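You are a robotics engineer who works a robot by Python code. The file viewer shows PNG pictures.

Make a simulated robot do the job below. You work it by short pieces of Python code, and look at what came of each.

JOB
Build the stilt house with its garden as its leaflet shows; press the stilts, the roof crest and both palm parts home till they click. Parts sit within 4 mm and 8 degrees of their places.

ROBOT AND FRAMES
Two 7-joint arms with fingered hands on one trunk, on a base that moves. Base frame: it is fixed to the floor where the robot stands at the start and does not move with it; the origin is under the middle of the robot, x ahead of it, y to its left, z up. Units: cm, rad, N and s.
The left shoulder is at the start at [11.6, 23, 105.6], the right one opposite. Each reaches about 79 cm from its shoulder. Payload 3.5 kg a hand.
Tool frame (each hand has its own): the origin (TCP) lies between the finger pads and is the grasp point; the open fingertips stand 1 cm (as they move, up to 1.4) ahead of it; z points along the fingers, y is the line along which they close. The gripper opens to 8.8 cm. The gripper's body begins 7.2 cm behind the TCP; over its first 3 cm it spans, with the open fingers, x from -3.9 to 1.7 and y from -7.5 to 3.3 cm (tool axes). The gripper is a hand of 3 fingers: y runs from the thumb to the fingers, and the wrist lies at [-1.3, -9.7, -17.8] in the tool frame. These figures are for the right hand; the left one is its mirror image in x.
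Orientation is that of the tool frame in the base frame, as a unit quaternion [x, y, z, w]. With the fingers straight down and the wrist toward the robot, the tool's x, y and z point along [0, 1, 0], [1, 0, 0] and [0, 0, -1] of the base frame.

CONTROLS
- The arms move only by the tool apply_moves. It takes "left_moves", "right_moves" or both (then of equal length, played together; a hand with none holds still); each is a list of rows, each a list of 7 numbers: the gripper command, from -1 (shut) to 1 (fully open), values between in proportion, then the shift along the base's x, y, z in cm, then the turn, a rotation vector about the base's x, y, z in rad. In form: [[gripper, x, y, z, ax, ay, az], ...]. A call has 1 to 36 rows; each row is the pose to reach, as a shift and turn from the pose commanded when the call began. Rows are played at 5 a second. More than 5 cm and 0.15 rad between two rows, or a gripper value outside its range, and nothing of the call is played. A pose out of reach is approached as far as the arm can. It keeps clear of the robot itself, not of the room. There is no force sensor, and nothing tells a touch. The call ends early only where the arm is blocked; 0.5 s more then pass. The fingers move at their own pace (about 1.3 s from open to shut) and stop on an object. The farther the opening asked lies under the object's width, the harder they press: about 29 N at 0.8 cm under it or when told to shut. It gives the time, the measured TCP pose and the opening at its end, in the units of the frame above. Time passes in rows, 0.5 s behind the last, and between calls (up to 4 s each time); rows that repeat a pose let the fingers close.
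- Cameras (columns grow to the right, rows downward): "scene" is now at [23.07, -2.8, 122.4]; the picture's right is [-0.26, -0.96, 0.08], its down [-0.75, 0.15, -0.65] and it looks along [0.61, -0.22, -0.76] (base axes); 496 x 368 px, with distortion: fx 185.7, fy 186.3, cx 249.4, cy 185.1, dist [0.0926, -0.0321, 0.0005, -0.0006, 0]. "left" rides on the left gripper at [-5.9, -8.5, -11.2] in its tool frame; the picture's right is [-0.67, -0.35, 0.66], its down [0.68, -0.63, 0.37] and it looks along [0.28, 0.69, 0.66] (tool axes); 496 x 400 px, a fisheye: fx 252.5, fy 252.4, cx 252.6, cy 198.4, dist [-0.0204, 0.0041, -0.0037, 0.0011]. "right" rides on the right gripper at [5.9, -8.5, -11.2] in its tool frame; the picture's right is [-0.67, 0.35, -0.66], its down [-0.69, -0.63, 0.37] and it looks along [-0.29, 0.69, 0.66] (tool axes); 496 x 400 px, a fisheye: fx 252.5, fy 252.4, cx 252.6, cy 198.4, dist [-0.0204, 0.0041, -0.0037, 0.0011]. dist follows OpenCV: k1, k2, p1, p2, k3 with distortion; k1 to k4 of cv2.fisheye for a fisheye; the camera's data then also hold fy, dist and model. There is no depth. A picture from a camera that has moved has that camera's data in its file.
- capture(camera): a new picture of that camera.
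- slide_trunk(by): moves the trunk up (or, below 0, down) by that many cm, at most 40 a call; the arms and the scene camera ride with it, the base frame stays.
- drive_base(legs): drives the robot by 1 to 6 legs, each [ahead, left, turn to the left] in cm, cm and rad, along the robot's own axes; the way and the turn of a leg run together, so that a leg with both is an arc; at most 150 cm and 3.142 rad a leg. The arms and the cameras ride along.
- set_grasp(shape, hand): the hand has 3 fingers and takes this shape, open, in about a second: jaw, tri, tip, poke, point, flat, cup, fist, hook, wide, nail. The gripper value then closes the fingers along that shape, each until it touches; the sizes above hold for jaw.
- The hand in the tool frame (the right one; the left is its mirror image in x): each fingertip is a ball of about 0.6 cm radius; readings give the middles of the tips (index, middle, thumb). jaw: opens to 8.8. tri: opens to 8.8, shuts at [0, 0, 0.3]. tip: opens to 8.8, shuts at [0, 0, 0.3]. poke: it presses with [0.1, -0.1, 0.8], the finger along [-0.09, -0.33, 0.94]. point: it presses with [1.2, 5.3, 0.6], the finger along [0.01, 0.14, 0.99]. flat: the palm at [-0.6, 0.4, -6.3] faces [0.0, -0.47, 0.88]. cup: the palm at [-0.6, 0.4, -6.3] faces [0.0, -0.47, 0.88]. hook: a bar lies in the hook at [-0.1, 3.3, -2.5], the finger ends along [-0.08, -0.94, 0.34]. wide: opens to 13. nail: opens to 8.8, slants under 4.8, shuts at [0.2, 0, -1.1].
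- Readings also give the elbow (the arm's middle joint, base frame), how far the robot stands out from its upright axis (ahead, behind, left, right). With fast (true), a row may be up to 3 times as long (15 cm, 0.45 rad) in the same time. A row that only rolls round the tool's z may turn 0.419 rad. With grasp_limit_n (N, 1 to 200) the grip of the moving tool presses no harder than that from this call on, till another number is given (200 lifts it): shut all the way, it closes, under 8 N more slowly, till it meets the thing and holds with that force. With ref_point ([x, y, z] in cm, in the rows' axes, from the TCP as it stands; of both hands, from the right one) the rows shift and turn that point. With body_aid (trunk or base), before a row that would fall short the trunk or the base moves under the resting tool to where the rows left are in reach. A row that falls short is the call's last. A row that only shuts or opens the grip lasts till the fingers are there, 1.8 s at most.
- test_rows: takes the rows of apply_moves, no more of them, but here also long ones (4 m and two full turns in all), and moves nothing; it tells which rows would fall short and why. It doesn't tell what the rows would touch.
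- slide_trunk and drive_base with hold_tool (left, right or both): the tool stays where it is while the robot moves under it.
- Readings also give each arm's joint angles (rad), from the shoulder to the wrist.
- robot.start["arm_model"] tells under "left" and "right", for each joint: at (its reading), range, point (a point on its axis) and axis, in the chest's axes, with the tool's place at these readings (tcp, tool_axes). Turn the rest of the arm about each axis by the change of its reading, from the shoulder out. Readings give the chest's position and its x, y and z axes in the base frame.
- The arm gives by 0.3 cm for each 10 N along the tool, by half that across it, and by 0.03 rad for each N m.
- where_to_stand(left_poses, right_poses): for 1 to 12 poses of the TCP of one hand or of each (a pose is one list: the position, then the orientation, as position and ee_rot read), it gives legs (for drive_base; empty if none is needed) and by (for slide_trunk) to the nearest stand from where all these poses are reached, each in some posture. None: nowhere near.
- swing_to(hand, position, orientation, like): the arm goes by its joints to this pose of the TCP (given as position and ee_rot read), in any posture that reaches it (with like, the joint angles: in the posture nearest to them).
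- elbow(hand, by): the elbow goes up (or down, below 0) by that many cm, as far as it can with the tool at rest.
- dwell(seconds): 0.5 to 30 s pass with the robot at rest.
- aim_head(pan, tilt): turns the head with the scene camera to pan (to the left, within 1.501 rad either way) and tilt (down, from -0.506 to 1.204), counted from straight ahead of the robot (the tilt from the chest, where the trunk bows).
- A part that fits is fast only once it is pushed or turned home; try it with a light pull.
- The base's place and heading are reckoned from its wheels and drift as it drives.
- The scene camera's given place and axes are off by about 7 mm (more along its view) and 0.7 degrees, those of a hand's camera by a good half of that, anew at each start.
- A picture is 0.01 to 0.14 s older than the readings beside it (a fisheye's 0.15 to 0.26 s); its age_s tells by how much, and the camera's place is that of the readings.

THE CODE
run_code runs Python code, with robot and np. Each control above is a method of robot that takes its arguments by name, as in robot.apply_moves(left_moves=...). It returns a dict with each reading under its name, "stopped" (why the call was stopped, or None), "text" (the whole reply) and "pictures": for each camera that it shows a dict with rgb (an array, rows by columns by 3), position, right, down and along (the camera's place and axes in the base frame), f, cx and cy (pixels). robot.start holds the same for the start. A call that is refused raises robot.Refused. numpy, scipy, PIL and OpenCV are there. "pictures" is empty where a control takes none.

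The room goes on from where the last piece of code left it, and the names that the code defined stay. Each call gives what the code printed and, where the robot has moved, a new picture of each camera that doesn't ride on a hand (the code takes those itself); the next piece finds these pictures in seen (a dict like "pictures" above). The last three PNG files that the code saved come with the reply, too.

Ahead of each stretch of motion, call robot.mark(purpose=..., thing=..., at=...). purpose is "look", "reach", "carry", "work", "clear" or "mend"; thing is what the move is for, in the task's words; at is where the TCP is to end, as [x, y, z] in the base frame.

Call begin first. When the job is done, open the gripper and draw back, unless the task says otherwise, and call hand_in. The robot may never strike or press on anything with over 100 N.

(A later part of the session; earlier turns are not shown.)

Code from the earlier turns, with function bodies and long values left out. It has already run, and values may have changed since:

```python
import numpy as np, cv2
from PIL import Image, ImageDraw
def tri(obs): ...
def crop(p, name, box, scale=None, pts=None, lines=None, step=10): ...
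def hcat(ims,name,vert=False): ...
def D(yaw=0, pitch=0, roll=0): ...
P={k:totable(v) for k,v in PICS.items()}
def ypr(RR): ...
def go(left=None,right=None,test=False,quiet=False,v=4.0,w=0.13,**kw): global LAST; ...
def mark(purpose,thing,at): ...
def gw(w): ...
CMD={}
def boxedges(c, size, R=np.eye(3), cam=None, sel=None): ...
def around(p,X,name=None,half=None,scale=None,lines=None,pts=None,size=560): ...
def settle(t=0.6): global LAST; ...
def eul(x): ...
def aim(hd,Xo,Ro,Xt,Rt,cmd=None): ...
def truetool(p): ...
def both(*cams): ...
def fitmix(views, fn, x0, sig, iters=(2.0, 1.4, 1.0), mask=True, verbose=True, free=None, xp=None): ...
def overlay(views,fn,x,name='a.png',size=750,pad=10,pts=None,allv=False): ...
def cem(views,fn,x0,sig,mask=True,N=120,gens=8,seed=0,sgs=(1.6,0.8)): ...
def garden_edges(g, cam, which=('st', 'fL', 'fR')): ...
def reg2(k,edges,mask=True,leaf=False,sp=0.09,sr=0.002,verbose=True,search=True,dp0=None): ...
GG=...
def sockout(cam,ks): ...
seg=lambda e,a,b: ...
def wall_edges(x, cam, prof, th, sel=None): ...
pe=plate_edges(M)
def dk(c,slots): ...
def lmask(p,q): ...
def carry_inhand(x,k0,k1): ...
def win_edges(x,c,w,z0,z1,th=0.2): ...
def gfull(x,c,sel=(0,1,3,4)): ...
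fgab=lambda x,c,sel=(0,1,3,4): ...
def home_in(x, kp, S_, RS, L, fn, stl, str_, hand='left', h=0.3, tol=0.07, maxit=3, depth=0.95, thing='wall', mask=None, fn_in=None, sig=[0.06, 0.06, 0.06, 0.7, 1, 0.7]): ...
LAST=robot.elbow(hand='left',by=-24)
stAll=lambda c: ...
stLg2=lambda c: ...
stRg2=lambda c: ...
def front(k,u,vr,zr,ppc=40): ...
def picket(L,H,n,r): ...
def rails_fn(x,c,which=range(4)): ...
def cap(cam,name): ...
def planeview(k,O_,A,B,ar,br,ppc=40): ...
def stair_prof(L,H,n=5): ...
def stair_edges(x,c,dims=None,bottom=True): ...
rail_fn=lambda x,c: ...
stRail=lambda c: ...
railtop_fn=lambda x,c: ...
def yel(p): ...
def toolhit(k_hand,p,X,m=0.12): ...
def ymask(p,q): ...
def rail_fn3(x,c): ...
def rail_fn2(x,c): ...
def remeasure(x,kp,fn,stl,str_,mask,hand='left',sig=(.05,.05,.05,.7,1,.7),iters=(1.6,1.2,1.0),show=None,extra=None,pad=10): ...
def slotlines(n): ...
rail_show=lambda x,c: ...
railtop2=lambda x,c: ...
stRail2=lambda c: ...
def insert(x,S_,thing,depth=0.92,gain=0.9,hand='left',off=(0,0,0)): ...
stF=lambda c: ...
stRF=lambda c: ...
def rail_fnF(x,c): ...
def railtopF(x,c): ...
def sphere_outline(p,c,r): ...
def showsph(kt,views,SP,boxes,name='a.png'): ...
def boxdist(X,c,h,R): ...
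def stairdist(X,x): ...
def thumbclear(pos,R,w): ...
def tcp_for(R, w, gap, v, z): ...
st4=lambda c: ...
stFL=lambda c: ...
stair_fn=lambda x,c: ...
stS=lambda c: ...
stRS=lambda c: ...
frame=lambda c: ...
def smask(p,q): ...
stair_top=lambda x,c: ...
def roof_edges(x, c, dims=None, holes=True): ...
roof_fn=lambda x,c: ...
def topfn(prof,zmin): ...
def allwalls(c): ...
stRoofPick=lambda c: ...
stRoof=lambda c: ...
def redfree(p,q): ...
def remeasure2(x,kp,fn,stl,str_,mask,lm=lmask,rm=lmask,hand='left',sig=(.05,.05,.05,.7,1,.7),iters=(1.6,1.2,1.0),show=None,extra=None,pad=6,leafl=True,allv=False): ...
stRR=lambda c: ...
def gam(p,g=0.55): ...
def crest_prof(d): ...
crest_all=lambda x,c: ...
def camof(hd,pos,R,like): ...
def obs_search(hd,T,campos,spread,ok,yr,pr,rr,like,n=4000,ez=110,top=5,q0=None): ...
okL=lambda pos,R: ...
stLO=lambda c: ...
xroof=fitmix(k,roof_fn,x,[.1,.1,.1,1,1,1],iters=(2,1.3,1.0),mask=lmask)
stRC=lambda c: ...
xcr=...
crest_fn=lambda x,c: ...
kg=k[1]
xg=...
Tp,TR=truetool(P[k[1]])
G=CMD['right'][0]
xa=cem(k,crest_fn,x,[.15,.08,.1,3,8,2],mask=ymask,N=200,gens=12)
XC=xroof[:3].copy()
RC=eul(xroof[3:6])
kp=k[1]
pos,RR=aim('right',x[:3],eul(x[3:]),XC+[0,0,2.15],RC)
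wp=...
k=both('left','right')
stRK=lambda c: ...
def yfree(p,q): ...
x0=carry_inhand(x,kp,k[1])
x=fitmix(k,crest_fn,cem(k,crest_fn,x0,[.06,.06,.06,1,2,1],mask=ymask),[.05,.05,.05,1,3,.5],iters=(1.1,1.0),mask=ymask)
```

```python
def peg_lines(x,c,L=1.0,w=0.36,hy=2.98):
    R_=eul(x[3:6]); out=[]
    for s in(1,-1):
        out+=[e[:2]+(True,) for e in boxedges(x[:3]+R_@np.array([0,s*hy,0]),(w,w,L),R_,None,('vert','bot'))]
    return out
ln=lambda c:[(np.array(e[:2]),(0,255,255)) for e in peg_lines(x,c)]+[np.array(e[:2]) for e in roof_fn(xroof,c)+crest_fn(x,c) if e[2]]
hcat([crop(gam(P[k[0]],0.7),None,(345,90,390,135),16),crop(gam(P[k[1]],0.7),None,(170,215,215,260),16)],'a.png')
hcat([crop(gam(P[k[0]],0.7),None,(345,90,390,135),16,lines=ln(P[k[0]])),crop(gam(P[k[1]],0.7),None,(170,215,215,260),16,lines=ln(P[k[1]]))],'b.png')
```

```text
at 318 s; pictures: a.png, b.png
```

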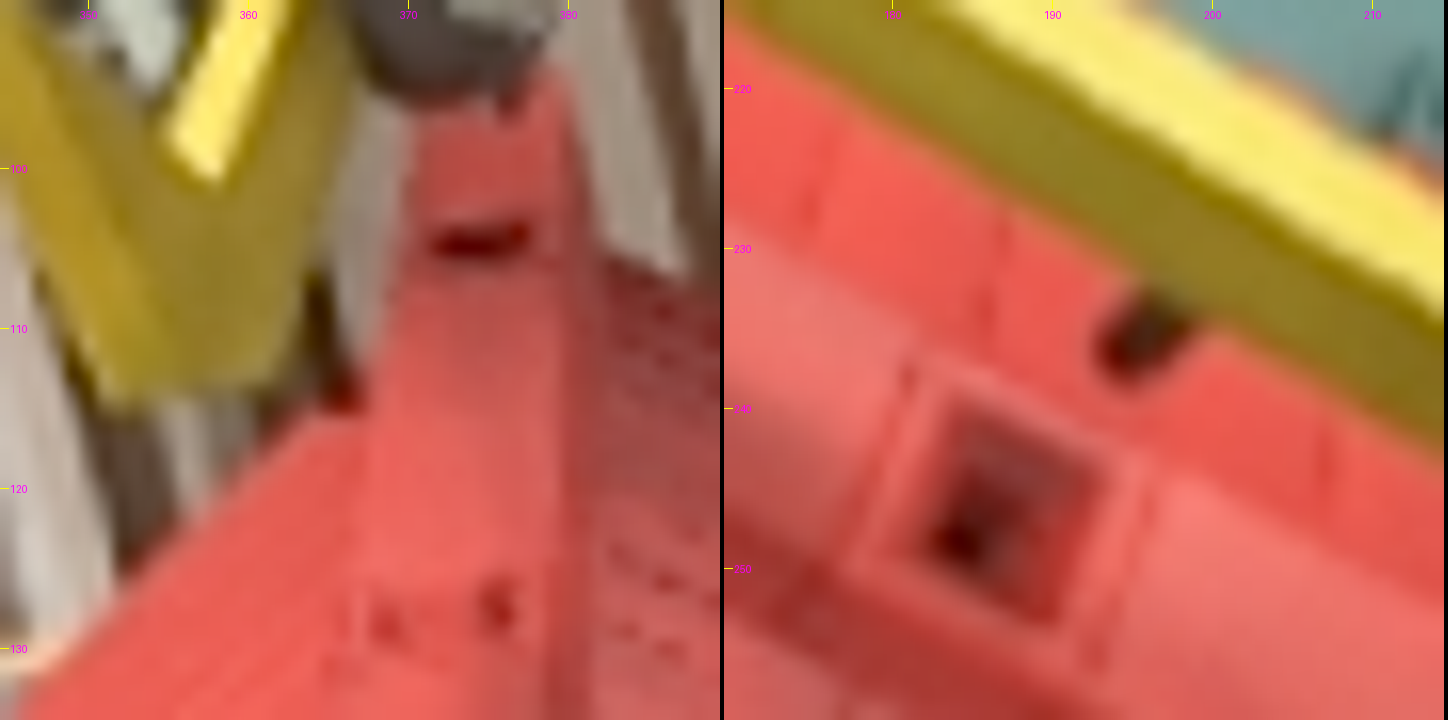

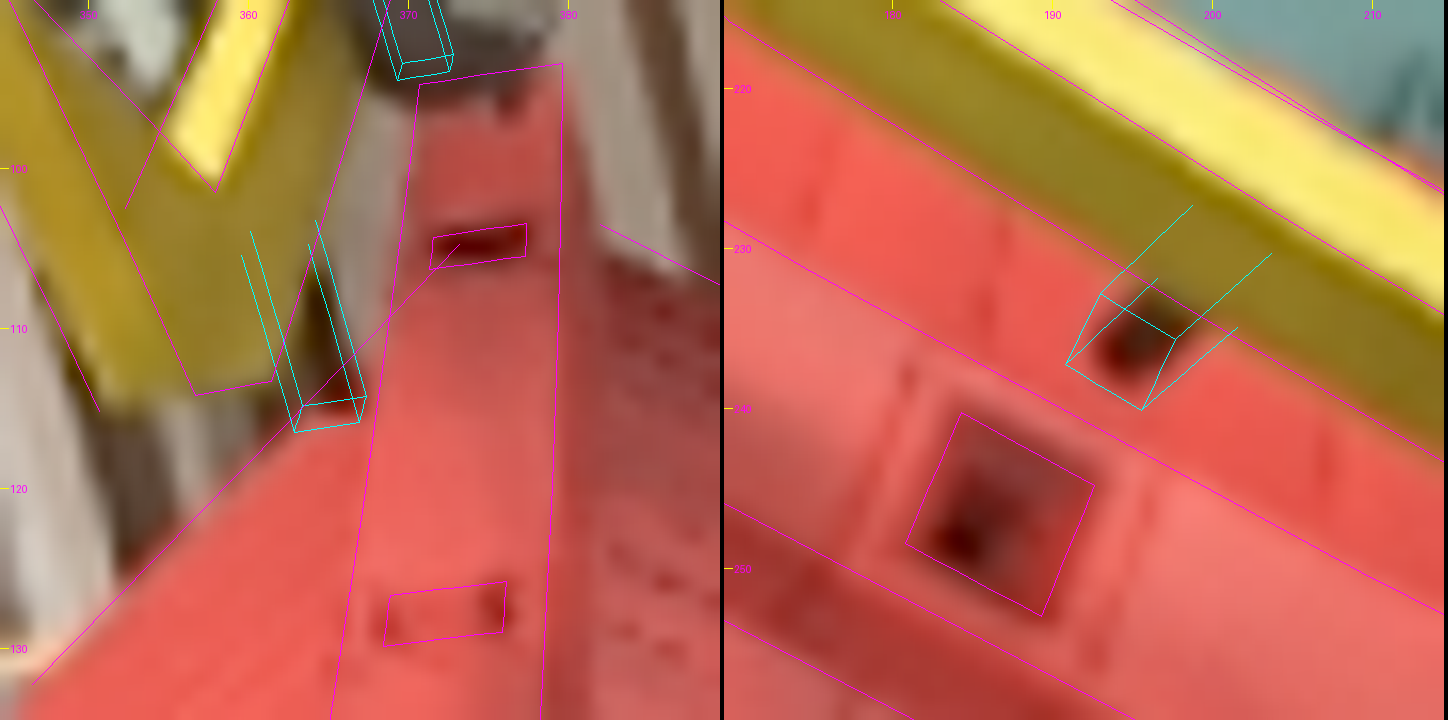

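```python
pos,RR=aim('right',x[:3],eul(x[3:]),XC+[0.02,0,1.28],RC); print(pos-CMD['right'][0],ypr(RR))
mark('carry','roof crest',pos-[0,0,1.2])
go(right=[(pos+[0,0,0.3],RR,None),(pos,RR,None)],quiet=True)
stLK=lambda c:stLO(c)+roof_fn(xroof,c)
def crest_meas(x,kp,sig=(.05,.05,.08,1,2,.7)):
    settle(0.5); k=both('left','right')
    reg2(k[0],stLK,leaf=True,mask=yfree); reg2(k[1],stRK,leaf=True,mask=yfree)
    x0=carry_inhand(x,kp,k[1]) if kp else x
    x1=fitmix(k,crest_fn,cem(k,crest_fn,x0,sig,mask=ymask),sig,iters=(1.1,1.0),mask=ymask); print('vs carried',x1-x0)
    R_=eul(x1[3:]); print('peg tips',[RC.T@(x1[:3]+R_@np.array([0,s*2.98,-0.95])-XC)-[0,s*2.98,0] for s in(1,-1)])
    overlay(k,lambda x,c:crest_fn(x,c)+peg_lines(x,c,0.95,0.3),x1,pad=10)
    return x1,k
x,k=crest_meas(x,k[1])
```

```text
[-0.23 -0.08 -0.98] [-7.02 -0.41  8.11]
pictures ['L95', 'R95']
reg L95 true-cmd [-0.14  0.32 -0.01] rot [ 2.49  0.49 -0.7 ] 114 1 med 0.22
reg R95 true-cmd [-0.    0.09 -0.04] rot [-1.97 -0.32 -3.07] 96 11 med 0.23
[3.91, 0.065, 100.648, -1.454, 1.979, 0.018] 
  +- [0.01, 0.02, 0.02, 0.06, 0.23, 0.18] 
   {'L95': (59, 0.2), 'R95': (80, 0.19)} {}
vs carried [ 0.    0.01  0.03 -1.61  1.94 -0.17]
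peg tips [array([-0.03,  0.04,  0.23]), array([-0.19,  0.04,  0.23])]
at 319 s; pictures: scene, a.png
```

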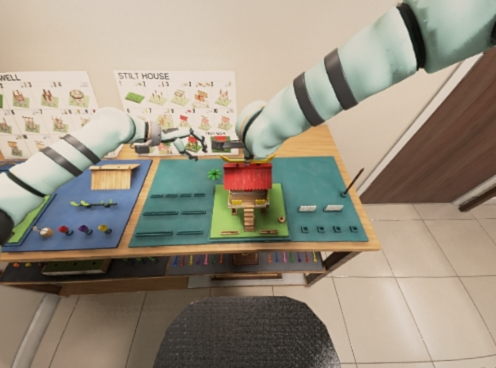

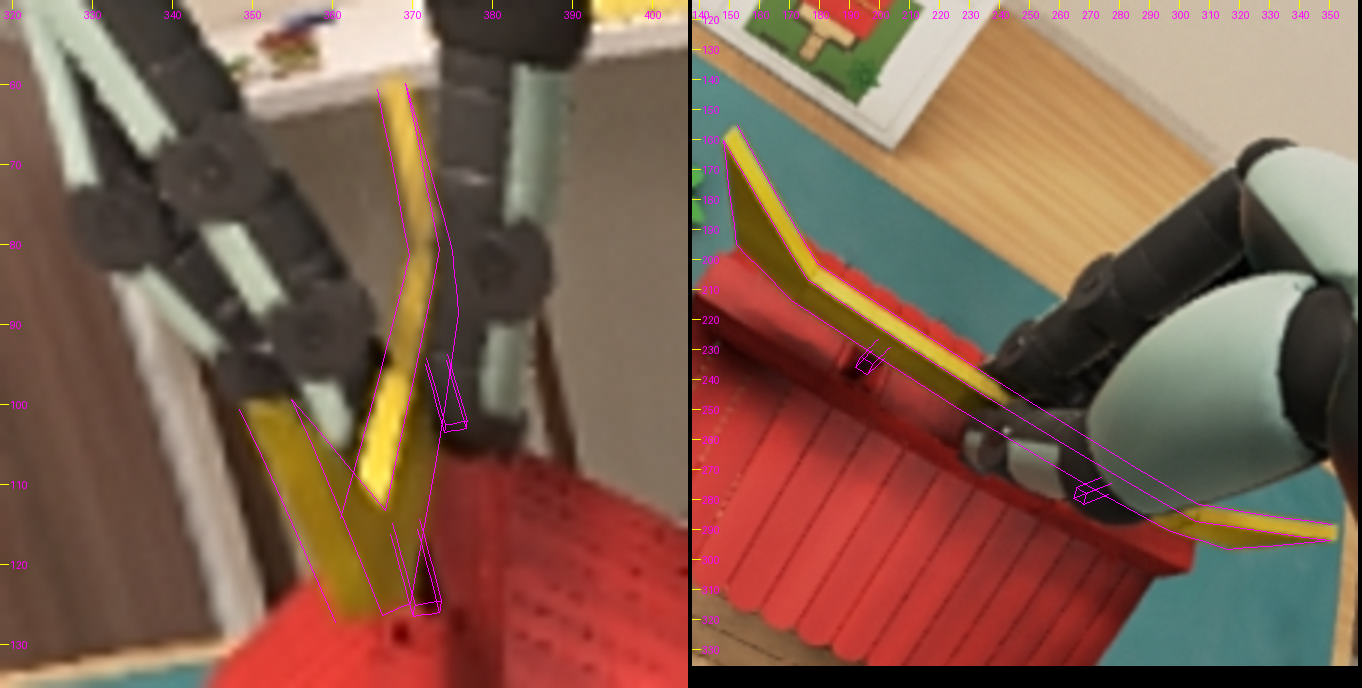

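```python
pos,RR=aim('right',x[:3],eul(x[3:]),XC+[-0.03,0.01,1.05],RC@eul([0.6,0.5,0])); print(pos-CMD['right'][0],ypr(RR))
mark('carry','roof crest',pos-[0,0,0.72])
go(right=[(pos,RR,None),(pos-[0,0,0.35],RR,None),(pos-[0,0,0.72],RR,None)],quiet=True)
x,k=crest_meas(x,k[1],sig=(.05,.05,.12,1,2,1.5))
Tp,TR=truetool(P[k[1]]); print((Tp+np.array(LAST['right_fingertips'])@TR.T)-XC)
```

```text
[ 0.03 -0.03 -0.13] [-4.84  1.13  8.27]
pictures ['L96', 'R96']
reg L96 true-cmd [-0.07  0.29 -0.07] rot [ 2.88  3.72 -0.69] 112 1 med 0.25
reg R96 true-cmd [-0.01  0.11  0.16] rot [-1.54  0.82 -2.23] 95 11 med 0.28
[3.943, 0.032, 100.01, -0.03, -0.354, -1.527] 
  +- [0.01, 0.02, 0.02, 0.06, 0.22, 0.18] 
   {'L96': (62, 0.22), 'R96': (81, 0.18)} {}
vs carried [-0.02 -0.02  0.01 -0.86 -0.58 -1.33]
peg tips [array([-0.03, -0.02, -0.49]), array([-0.05, -0.02, -0.32])]
[[ 0.39  0.47  0.98]
 [ 0.55 -0.84  1.  ]
 [-0.76  0.1   1.09]]
at 321 s; pictures: scene, a.png
```

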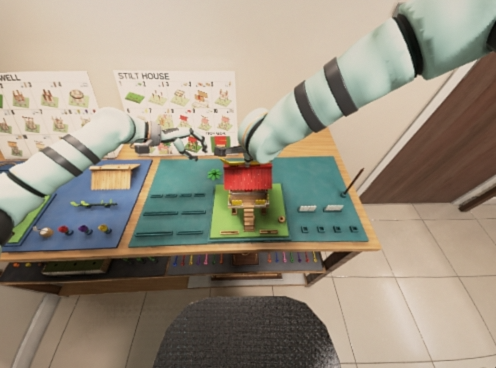

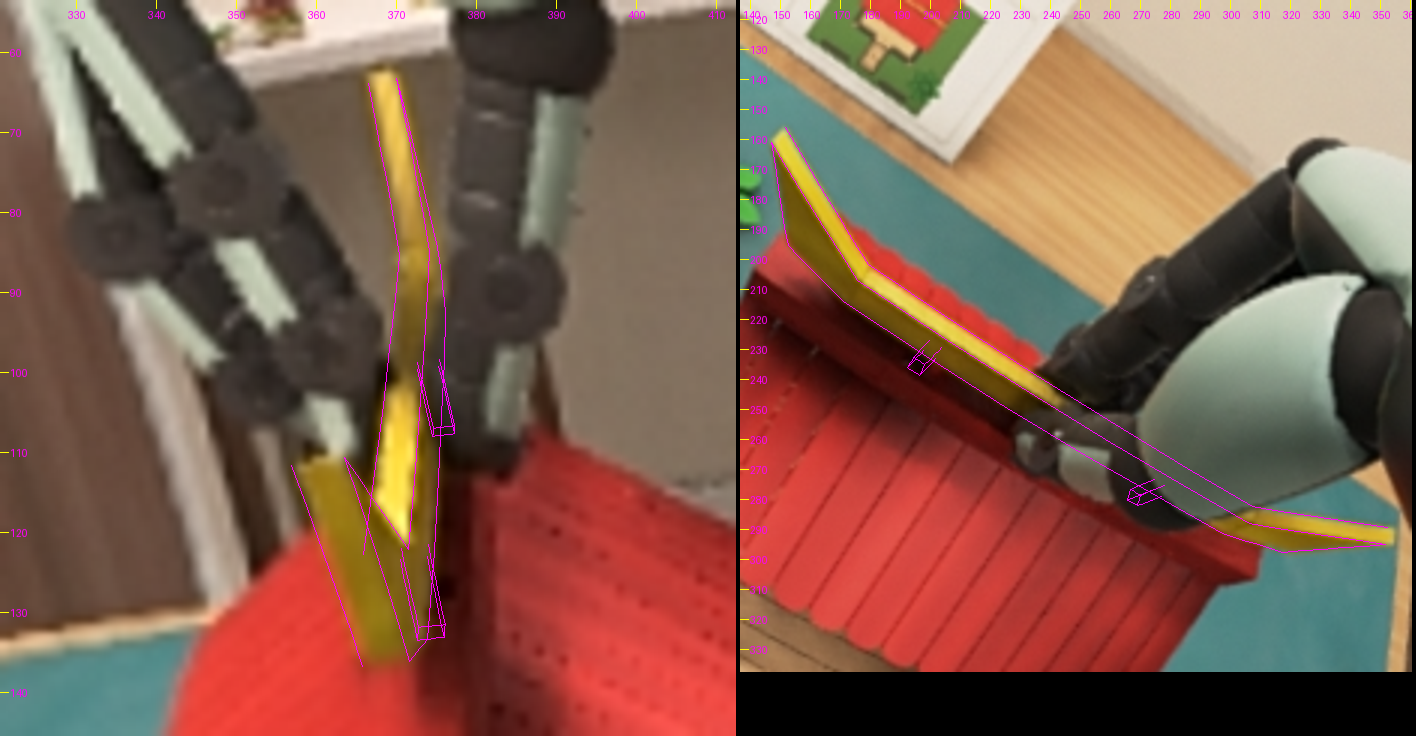

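```python
p0=CMD['right'][0].copy(); mark('work','roof crest',p0-[0,0,0.4])
go(right=[(None,None,-1.0,None,1),(p0-[0,0,0.3],None,None),(p0-[0,0,0.6],None,None),(p0-[0,0,0.9],None,None)],grasp_limit_n=30)
x,k=crest_meas(x,k[1],sig=(.05,.05,.15,1,2,1.5))
Tp,TR=truetool(P[k[1]]); print((Tp+np.array(LAST['right_fingertips'])@TR.T)-XC, 'bar above beam',x[2]-XC[2])
```

```text
right at [  3.88   0.1  100.6 ] ypr [-4.45  1.57  8.16] w 0.03 | err [-0.17  0.15  0.84] [-0.15 -0.43  0.38] 
   q [ 2.14  0.59 -2.06  1.9   1.34 -1.02  2.44] elbow [-12.78 -24.29 136.06] tips [[0.52, 0.27, 0.29], [-0.68, 0.4, 0.07], [0.06, -0.54, 0.12]]
t 321.8 stopped None chest [-45.3    0.56 120.12]
pictures ['L97', 'R97']
reg L97 true-cmd [-0.21  0.32  0.05] rot [ 2.25  3.34 -0.33] 111 1 med 0.29
reg R97 true-cmd [0.04 0.13 0.84] rot [ 1.24  1.09 -1.68] 73 11 med 0.26
[4.021, 0.101, 99.993, -0.79, 3.136, -2.535] 
  +- [0.01, 0.01, 0.02, 0.06, 0.24, 0.16] 
   {'L97': (70, 0.26), 'R97': (79, 0.15)} {}
vs carried [ 0.03  0.05  0.2  -0.86  3.77 -1.06]
peg tips [array([ 0.02,  0.03, -0.55]), array([-0.06,  0.04, -0.29])]
[[ 0.42  0.58  0.93]
 [ 0.45 -0.64  0.98]
 [-0.43  0.17  1.02]] bar above beam 0.5277828506466591
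at 322 s; pictures: scene, a.png
```

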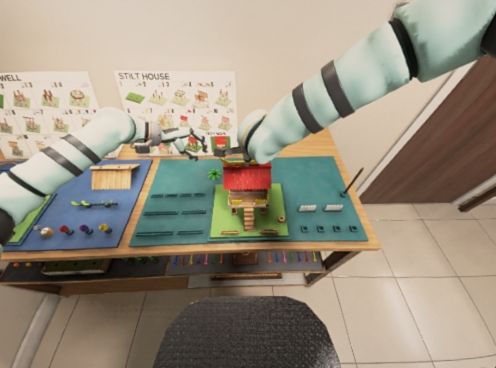

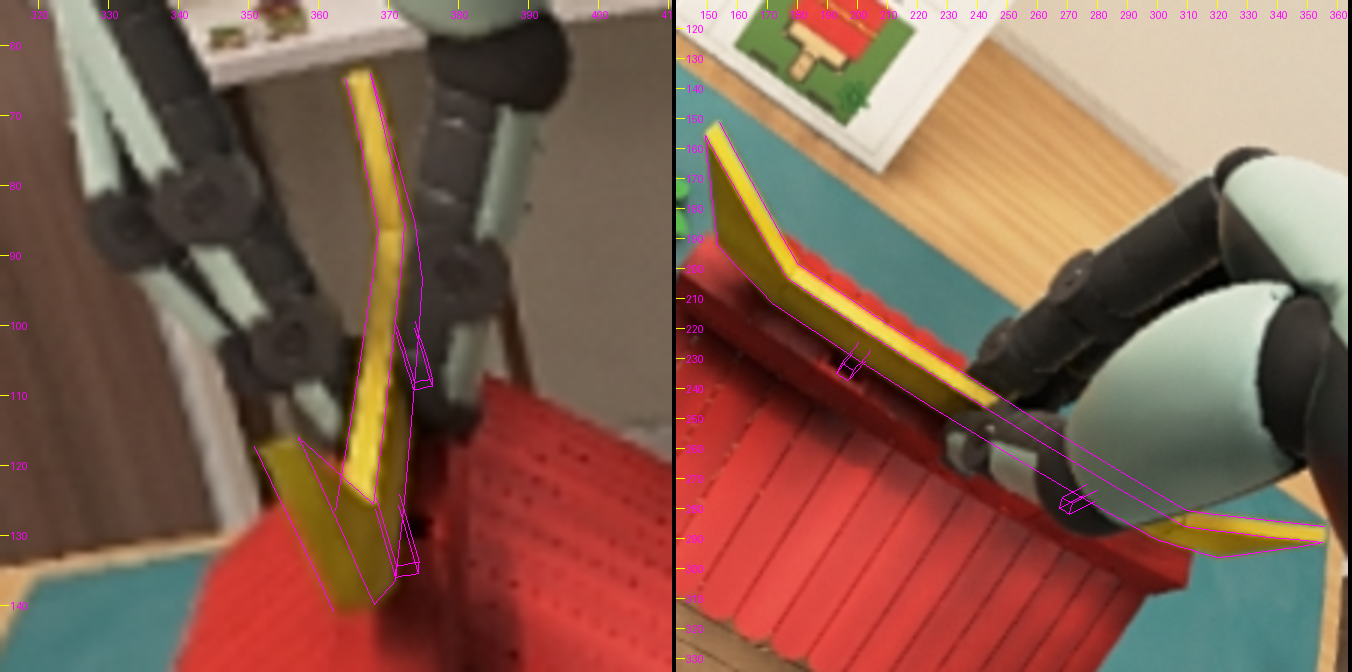

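```python
mark('work','roof crest',p0+[0,0,0.25])
go(right=[(p0-[0,0,0.3],None,None),(p0+[0,0,0.25],None,None),(None,None,gw(1.0),None,3)],grasp_limit_n=8)
xprev=x.copy(); xprev[3:]=[0,0,0]; xprev[2]-=0.15
x,k=crest_meas(xprev,None,sig=(.08,.06,.2,1,4,2))
Tp,TR=truetool(P[k[1]]); print((Tp+np.array(LAST['right_fingertips'])@TR.T)-XC, 'bar above beam',x[2]-XC[2])
print(fitmix(k,roof_fn,xroof,[.05,.05,.05,1,1,1],iters=(1.3,1.0),mask=yfree)-xroof)
```

```text
right at [  3.88   0.04 100.97] ypr [-4.74  1.06  8.17] w 1.19 | err [-0.17  0.09  0.06] [-0.09  0.08  0.1 ] 
   q [ 2.15  0.6  -2.05  1.91  1.36 -1.02  2.43] elbow [-12.77 -24.24 136.53] tips [[0.43, 1.14, 0.26], [-0.9, 0.99, 0.21], [0.0, -1.24, 0.17]]
t 324.2 stopped None chest [-45.12   0.63 120.11]
pictures ['L98', 'R98']
reg L98 true-cmd [-0.08  0.32 -0.04] rot [ 3.07  3.61 -0.45] 109 1 med 0.25
reg R98 true-cmd [-0.03  0.17 -0.01] rot [-2.85  1.46 -3.51] 93 11 med 0.34
[4.011, -0.021, 99.654, 0.159, 0.194, 0.366] 
  +- [0.01, 0.02, 0.02, 0.05, 0.22, 0.17] 
   {'L98': (77, 0.2), 'R98': (83, 0.19)} {}
vs carried [-0.01 -0.12 -0.19  0.16  0.19  0.37]
peg tips [array([ 0.02, -0.04, -0.74]), array([ 0.02, -0.04, -0.78])]
[[ 1.21  0.46  1.26]
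 [ 1.04 -0.89  1.04]
 [-1.2   0.22  1.25]] bar above beam 0.18935858950968054
[3.978, 0.016, 99.466, 0.149, -0.152, -0.097] 
  +- [0.01, 0.01, 0.01, 0.06, 0.09, 0.07] 
   {'L98': (67, 0.22), 'R98': (61, 0.21)} {}
[-0.01 -0.01  0.    0.02 -0.08 -0.12]
at 325 s; pictures: scene, a.png
```

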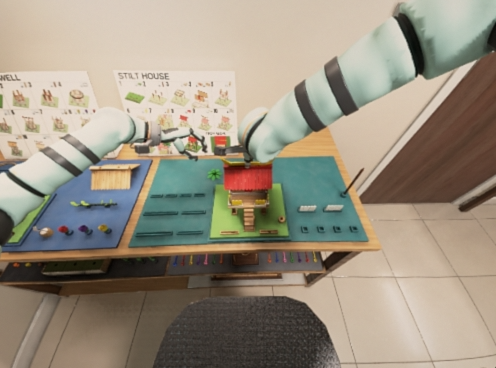

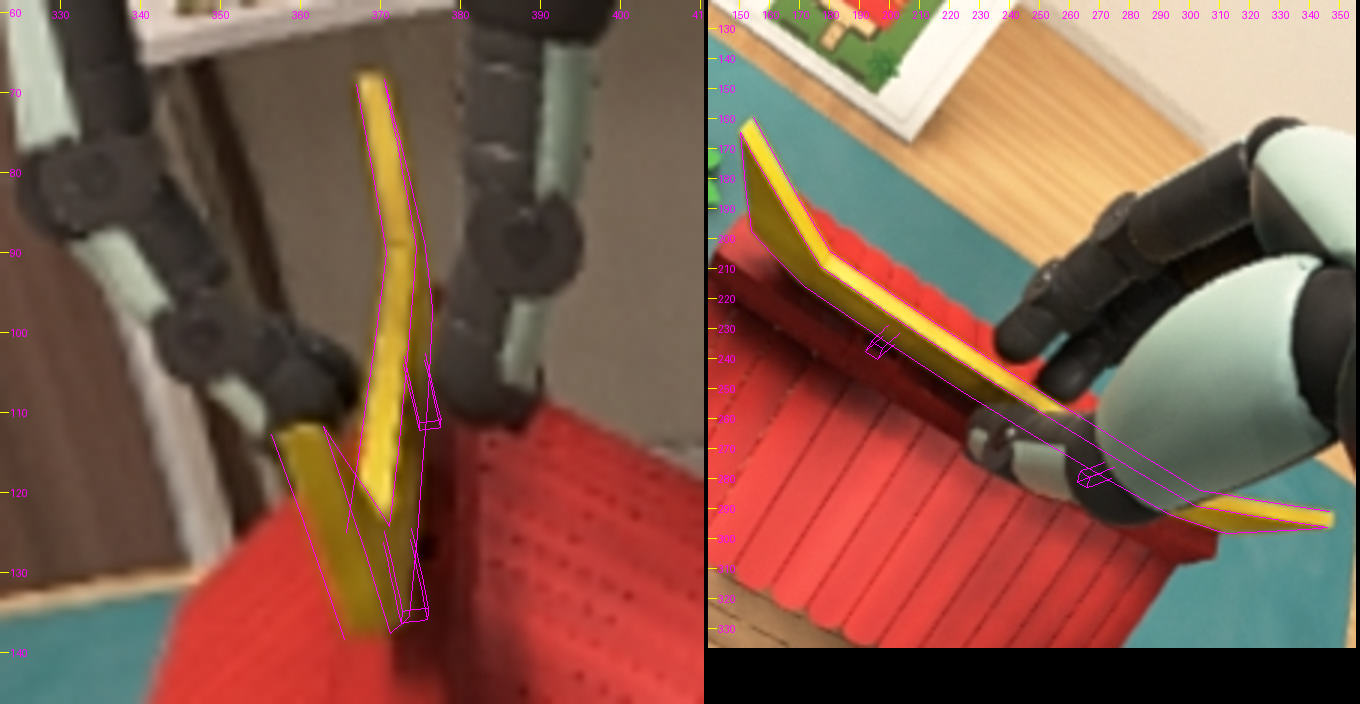

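```python
RPc=D(0,2,1); pc=np.array([4.08,-0.04,XC[2]])
mark('work','roof crest',pc+[0,0,1.8])
go(right=[(pc+[0,0,2.7],RPc,None,1.0),(None,None,-1.0)],grasp_limit_n=30,quiet=True)
go(right=[(pc+[0,0,1.9],None,None),(pc+[0,0,1.45],None,None),(pc+[0,0,1.0],None,None)])
x,k=crest_meas(x,None,sig=(.05,.05,.12,1,3,1))
Tp,TR=truetool(P[k[1]]); print((Tp+np.array(LAST['right_fingertips'])@TR.T)-XC, 'bar above beam',x[2]-XC[2])
```

```text
right at [  3.9    0.07 101.56] ypr [-0.07  2.5   0.98] w 0.0 | err [-0.18  0.11  1.09] [-0.02 -0.5  -0.07] 
   q [ 2.19  0.55 -2.06  1.87  1.44 -1.05  2.29] elbow [-13.15 -22.82 136.96] tips [[0.5, -0.17, 0.14], [-0.85, 0.11, 0.23], [-0.14, 0.29, -0.13]]
t 327.3 stopped None chest [-45.39   0.65 120.06]
pictures ['L99', 'R99']
reg L99 true-cmd [-0.19  0.3   0.01] rot [ 1.95  3.8  -1.08] 115 1 med 0.22
reg R99 true-cmd [0.05 0.21 0.96] rot [ 1.05 -2.57 -0.88] 68 11 med 0.22
[4.062, -0.105, 99.391, 0.498, -0.288, 0.701] 
  +- [0.01, 0.02, 0.02, 0.08, 0.24, 0.21] 
   {'L99': (42, 0.32), 'R99': (81, 0.13)} {}
vs carried [ 0.05 -0.08 -0.26  0.34 -0.48  0.33]
peg tips [array([ 0.06, -0.12, -0.99]), array([ 0.1 , -0.12, -1.06])]
[[-0.02  0.65  1.82]
 [ 0.26 -0.7   1.72]
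 [ 0.42  0.01  2.1 ]] bar above beam -0.07452888144563019
at 328 s; pictures: scene, a.png
```

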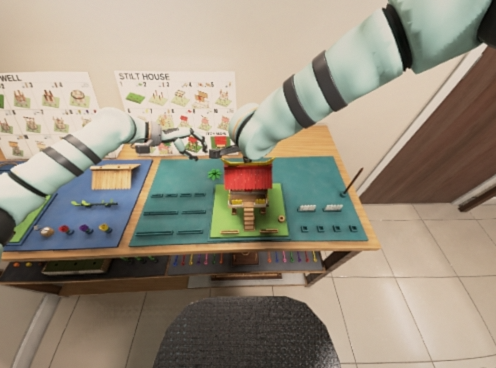

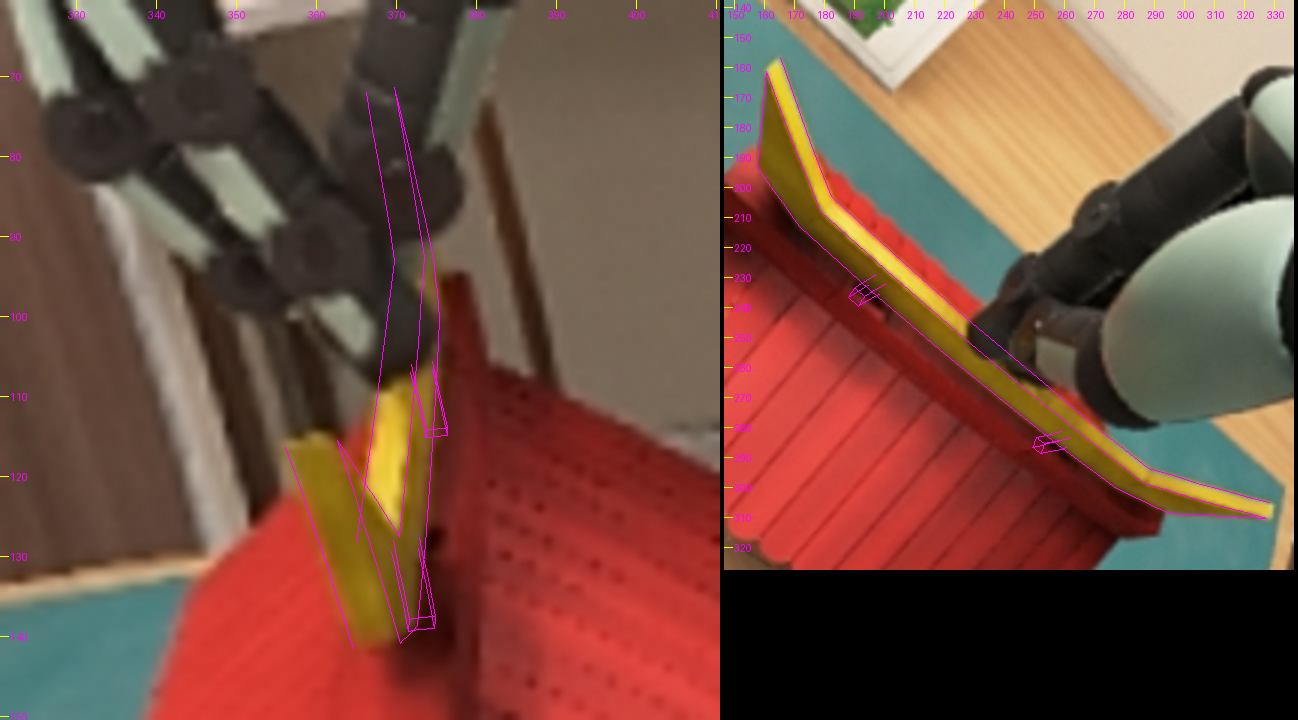

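```python
mark('work','roof crest',pc+[0,0,1.35])
go(right=[(pc+[0,0,1.8],None,None),(pc+[0,0,2.5],None,None),(pc+[0,0,2.5],None,gw(1.5),None,2),(pc+[0.0,-0.05,1.38],D(0,2,3),None,0.8)],grasp_limit_n=3)
x[2]=XC[2]; x[3:]=[0.1,0,0]
x,k=crest_meas(x,None,sig=(.05,.05,.12,1,3,1))
xr2=fitmix(k,roof_fn,xroof,[.05,.05,.05,1,1,1],iters=(1.3,1.0),mask=yfree); print(xr2-xroof)
Tp,TR=truetool(P[k[1]]); print((Tp+np.array(LAST['right_fingertips'])@TR.T)-XC, 'bar above beam',x[2]-xr2[2])
```

```text
right at [  4.05  -0.07 100.89] ypr [-0.09  1.71  2.74] w 1.58 | err [-0.03  0.02  0.04] [-0.26  0.29 -0.1 ] 
   q [ 2.19  0.56 -2.08  1.89  1.41 -1.02  2.31] elbow [-13.52 -22.96 137.21] tips [[0.52, 1.31, 0.33], [-0.86, 1.31, 0.3], [0.03, -1.41, 0.23]]
t 330.2 stopped None chest [-45.02   0.64 119.74]
pictures ['L100', 'R100']
reg L100 true-cmd [-0.07  0.3  -0.07] rot [ 2.53  3.48 -1.76] 115 1 med 0.26
reg R100 true-cmd [0.01 0.14 0.  ] rot [ 1.54  2.32 -0.39] 67 10 med 0.23
[4.045, -0.143, 99.489, 0.195, 0.313, 0.448] 
  +- [0.01, 0.02, 0.02, 0.05, 0.22, 0.16] 
   {'L100': (78, 0.19), 'R100': (85, 0.19)} {}
vs carried [-0.02 -0.04  0.02  0.1   0.31  0.45]
peg tips [array([ 0.05, -0.16, -0.9 ]), array([ 0.05, -0.16, -0.95])]
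[3.965, 0.036, 99.486, 0.121, -0.231, -0.039] 
  +- [0.01, 0.01, 0.01, 0.08, 0.09, 0.09] 
   {'L100': (65, 0.21), 'R100': (29, 0.35)} {}
[-0.02  0.01  0.02 -0.   -0.16 -0.07]
[[ 1.42  0.56  1.12]
 [ 1.42 -0.82  1.08]
 [-1.3   0.07  1.11]] bar above beam 0.002705048914961594
at 331 s; pictures: scene, a.png
```

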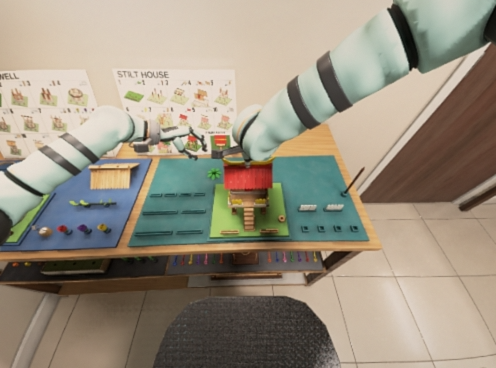

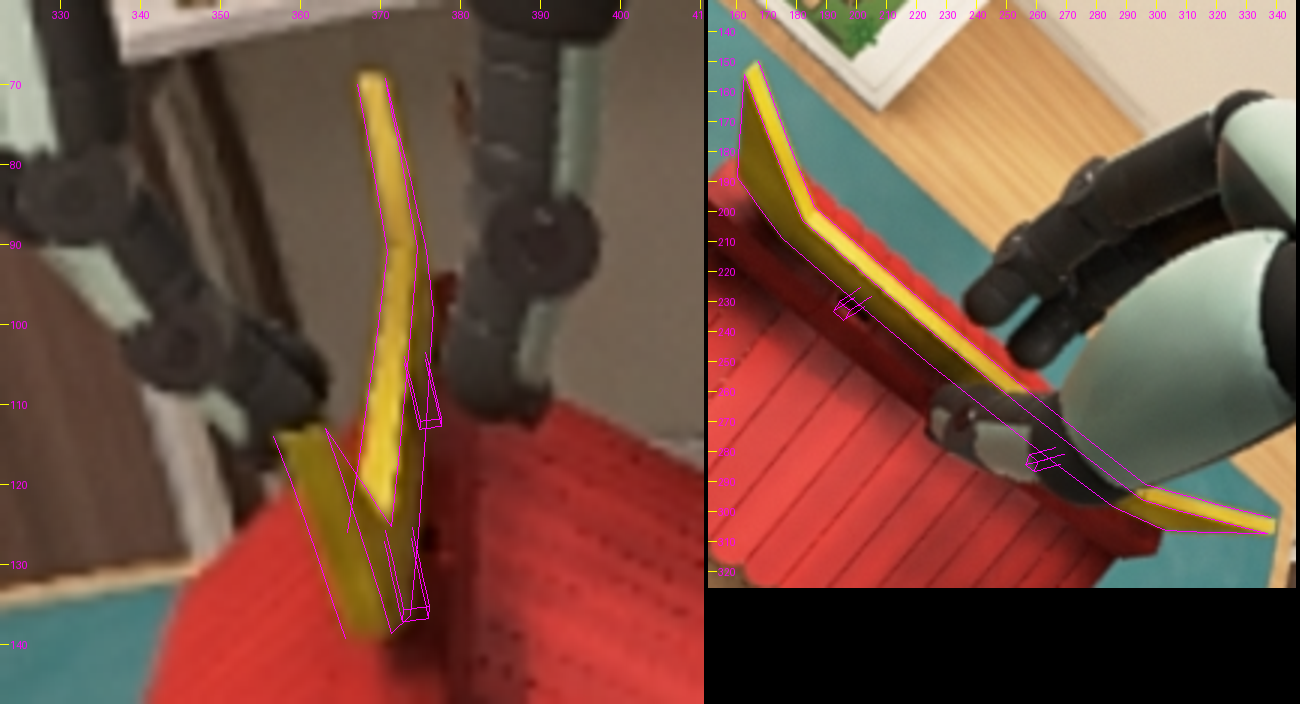

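```python
kb=k; p1=CMD['right'][0]+[0.03,0,-0.08]
mark('work','roof crest',p1+[0,0,0.25])
go(right=[(p1,None,gw(1.0)),(None,None,-1.0)],grasp_limit_n=4,quiet=True)
go(right=[(p1+[0,0,0.13],None,None),(p1+[0,0,0.27],None,None)])
settle(0.5); k=both('left','right')
stRK0=lambda c:[seg(pe[3],0,1)]+garden_edges(GG,c,('fL',))+dk(c,('fL','pL'))
stLO2=lambda c:stLO(c)+sockout(c,['NL'])+dk(c,('pL',))
def both_fit(k,x,xr):
    reg2(k[0],stLO2,leaf=True,mask=lambda p,q:yfree(p,q)&redfree(p,q)); reg2(k[1],stRK0,leaf=True,mask=lambda p,q:yfree(p,q)&redfree(p,q))
    xr=fitmix(k,roof_fn,cem(k,roof_fn,xr,[.06,.06,.12,.5,.7,.7],mask=yfree),[.05,.05,.1,1,1,1],iters=(1.3,1.0),mask=yfree)
    x=fitmix(k,crest_fn,cem(k,crest_fn,x,[.06,.06,.12,.5,1.5,.7],mask=ymask),[.05,.05,.1,1,2,1],iters=(1.1,1.0),mask=ymask)
    print('crest in roof frame',eul(xr[3:]).T@(x[:3]-xr[:3]),x[3:]-xr[3:]); return x,xr
xb_,xrb=both_fit(kb,x,xroof); xa_,xra=both_fit(k,x,xroof)
print('crest moved',xa_-xb_,'roof moved',xra-xrb)
overlay(k,lambda x_,c:crest_fn(xa_,c)+roof_fn(xra,c),x,pad=4)
```

```text
right at [  3.99   0.03 101.11] ypr [-0.09  1.7   2.58] w 0.56 | err [-0.12  0.12  0.07] [-0.42  0.3  -0.1 ] 
   q [ 2.19  0.56 -2.08  1.9   1.41 -1.02  2.31] elbow [-13.06 -23.23 137.17] tips [[0.57, 0.7, 0.24], [-0.98, 0.67, 0.31], [0.01, -0.69, 0.17]]
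t 333.9 stopped None chest [-45.03   0.66 119.74]
pictures ['L101', 'R101']
reg L100 true-cmd [-0.17 -0.06  0.1 ] rot [-2.69  1.25 -0.14] 57 1 med 0.20
reg R100 true-cmd [-0.03  0.14  0.02] rot [ 0.88  1.44 -0.9 ] 30 10 med 0.13
[3.901, -0.128, 99.589, 0.499, -0.376, 0.145] 
  +- [0.01, 0.01, 0.01, 0.06, 0.1, 0.11] 
   {'L100': (51, 0.38), 'R100': (44, 0.24)} {}
[4.028, -0.157, 99.497, -0.169, 0.356, -0.075] 
  +- [0.01, 0.02, 0.02, 0.09, 0.26, 0.18] 
   {'L100': (55, 0.24), 'R100': (85, 0.18)} {}
crest in roof frame [ 0.13 -0.03 -0.09] [-0.67  0.73 -0.22]
reg L101 true-cmd [-0.16 -0.07  0.08] rot [-2.48  1.25 -0.1 ] 63 1 med 0.24
reg R101 true-cmd [-0.06  0.08 -0.  ] rot [-0.01  1.85 -1.94] 28 10 med 0.10
[4.043, -0.186, 99.862, -0.249, 0.601, -0.296] 
  +- [0.01, 0.01, 0.01, 0.06, 0.09, 0.1] 
   {'L101': (69, 0.39), 'R101': (55, 0.32)} {}
[4.119, -0.196, 99.881, 0.043, 0.554, 0.771] 
  +- [0.01, 0.01, 0.02, 0.06, 0.25, 0.16] 
   {'L101': (60, 0.39), 'R101': (84, 0.21)} {}
crest in roof frame [ 0.08 -0.01  0.02] [ 0.29 -0.05  1.07]
crest moved [ 0.09 -0.04  0.38  0.21  0.2   0.85] roof moved [ 0.14 -0.06  0.27 -0.75  0.98 -0.44]
at 334 s; pictures: scene, a.png
```

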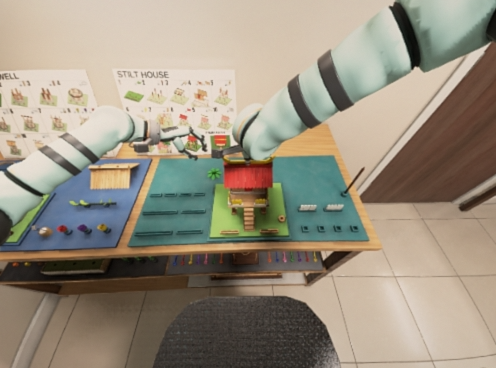

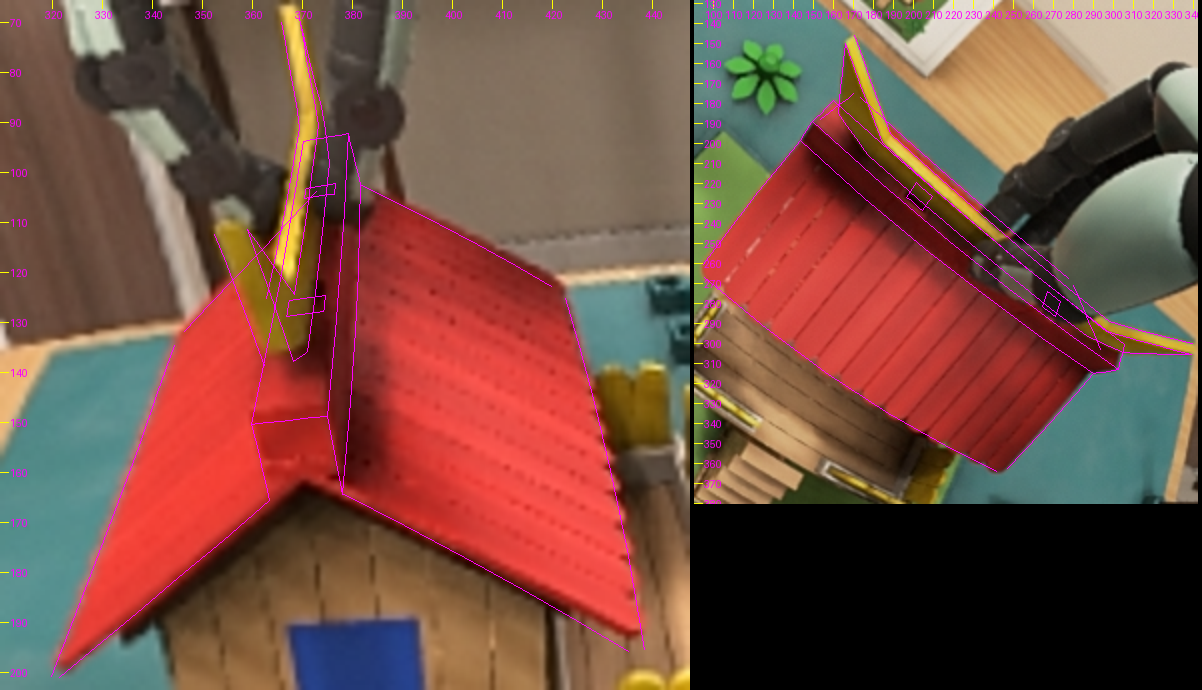

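```python
mark('work','roof crest',p1)
go(right=[(p1+[-0.03,0,0.1],None,None),(p1+[-0.06,0.02,-0.08],None,None)],quiet=True)
ims=[planeview(kk,[-0.7,-25,89],[0,-1,0],[0,0,-1],(-9,9),(0,8),55) for kk in('L73','L78','L65')]
hcat(ims,'a.png',True)
Xf=np.array([[-0.7,-17,82.5],[-0.7,-32,82.5],[-0.7,-17,86.5],[-0.7,-32,86.5]])
hcat([around(P[kk],Xf,size=750) for kk in('R90','L73')],'b.png')
```

```text
at 335 s; pictures: scene, a.png, b.png
```

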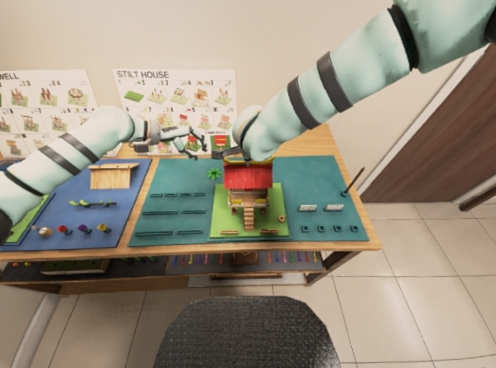

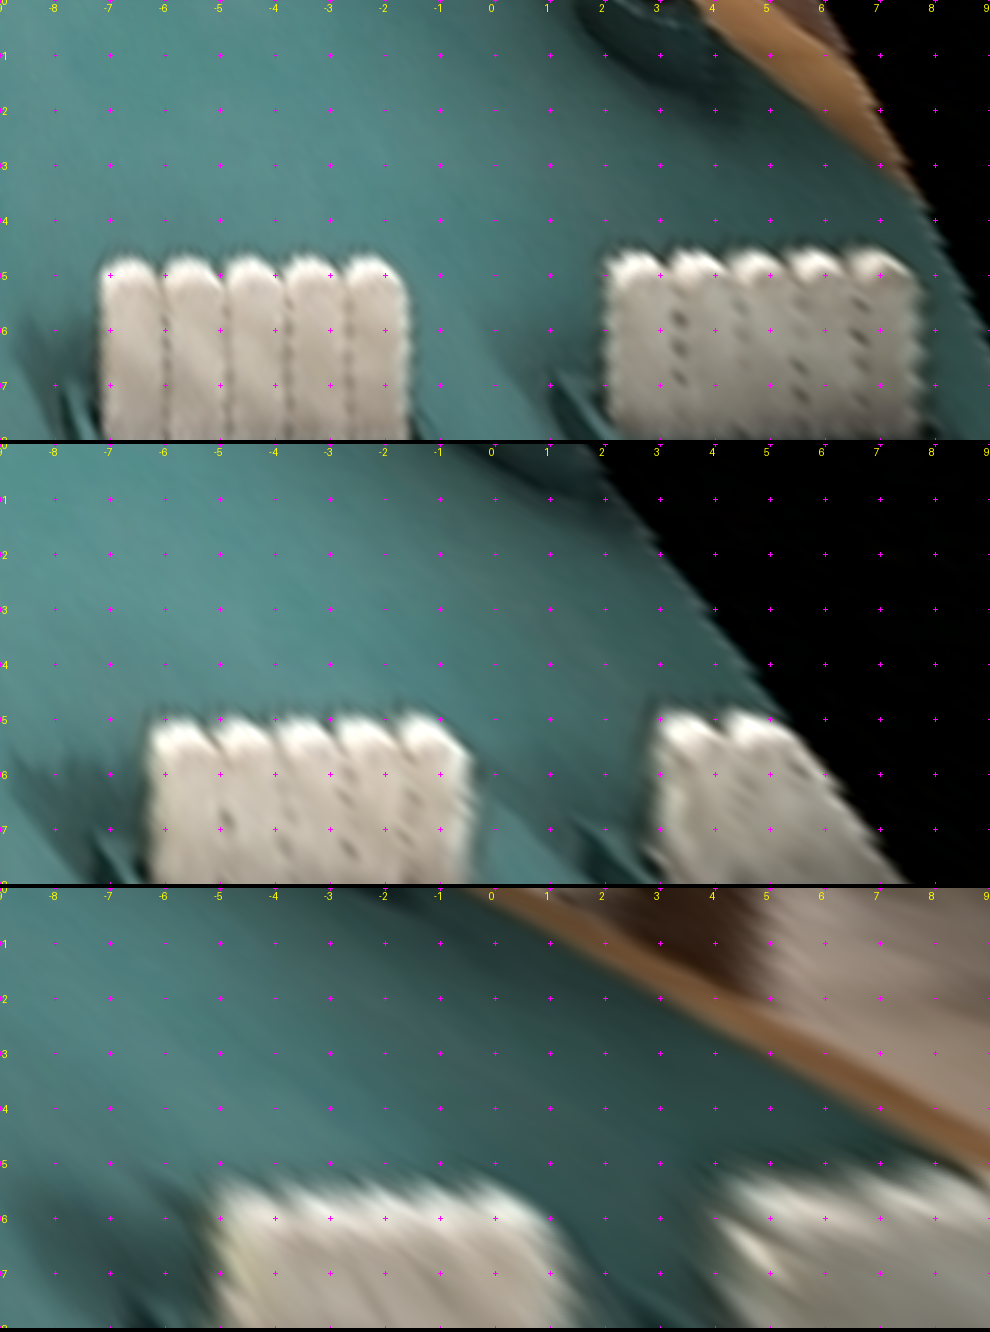

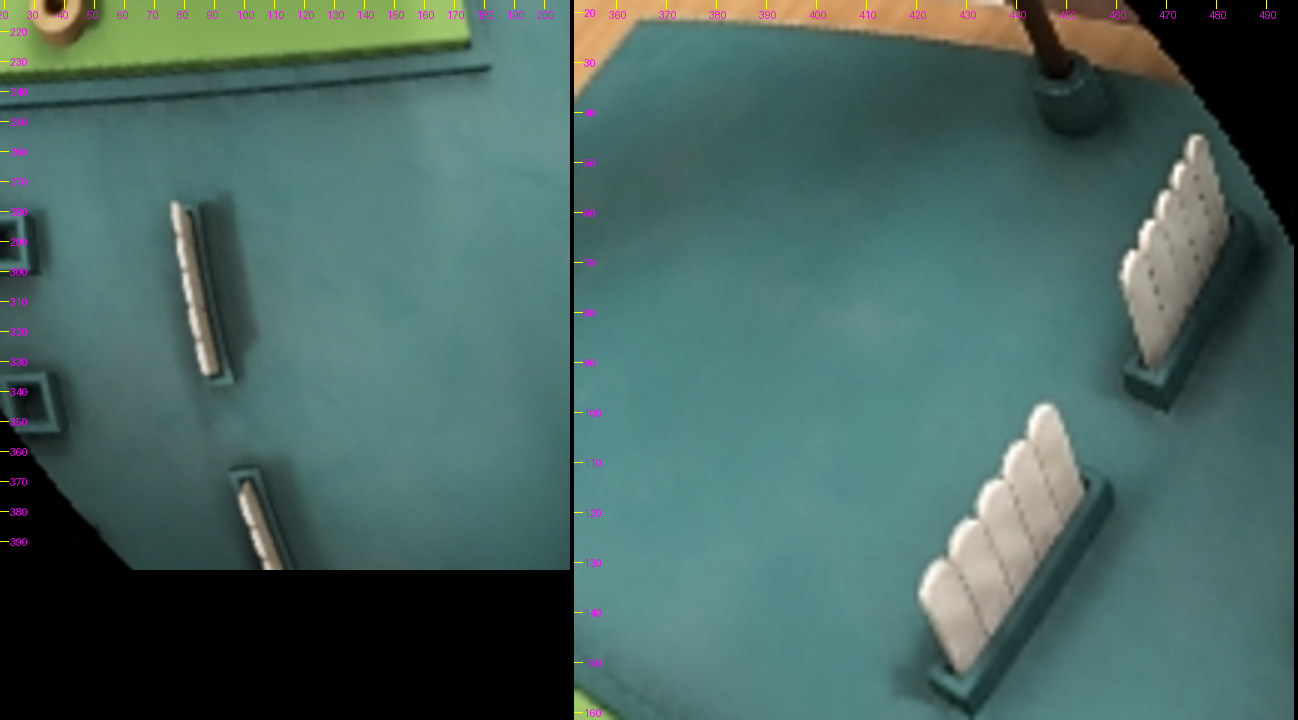

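```python
print(tri([(P['L73'],(423.5,130.5)),(P['R90'],(78,281))]),tri([(P['L73'],(445.5,99)),(P['R90'],(88,329))]),tri([(P['L73'],(462.3,68)),(P['R90'],(100,375))]))
def fence_top(x6,c,L,H,th,r=0.36,zmin=1.1):
    pk=[(b,max(z,zmin)) for b,z in picket(L,H,5,r)]
    return [e for e in wall_edges(x6,c,pk,th) if max(e[0][2],e[1][2])>x6[2]+zmin+0.2]
def fences_fn(x,c): return fence_top(np.r_[x[0:2],82.6,x[2],x[3],0],c,*x[8:11])+fence_top(np.r_[x[4:6],82.6,x[6],x[7],0],c,*x[8:11])
FV=['L73','L75','L78','R90','R89','L65','R94']
x0=np.array([-2.1,-19.8,0,0,-2.1,-28.1,0,0,5.0,3.2,0.27])
xa=cem(FV,fences_fn,x0,[.2,.3,1,1,.2,.3,1,1,.1,.15,.02],mask=lmask,N=200,gens=14); print(xa)
xfe=fitmix(FV,fences_fn,xa,[.1,.1,1,2,.1,.1,1,2,.1,.1,.02],iters=(1.2,1.0),mask=lmask)
overlay(['L73','R90'],fences_fn,xfe,pad=4)
```

```text
(array([ -1.96, -17.64,  86.12]), [array([-0.6,  0.2]), array([-0.3,  0.6])]) (array([ -1.88, -21.77,  85.93]), [array([-0.9,  0.4]), array([-0.5,  1. ])]) (array([ -1.96, -25.76,  86.38]), [array([-1.4,  0.8]), array([-0.8,  1.7])])
[ -1.86 -19.71   0.41   1.22  -1.76 -28.23   0.4    0.88   5.04   3.39   0.21]
[-1.889, -19.665, 0.297, 2.396, -1.786, -28.156, 0.244, 1.632, 5.113, 3.448, 0.266] 
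  +- [0.03, 0.01, 0.14, 0.56, 0.03, 0.02, 0.23, 0.55, 0.02, 0.01, 0.01] 
   {'L73': (64, 0.19), 'L75': (67, 0.21), 'L78': (51, 0.2), 'R90': (55, 0.23), 'R89': (56, 0.22), 'L65': (49, 0.33), 'R94': (35, 0.32)} {}
at 335 s; pictures: a.png
```

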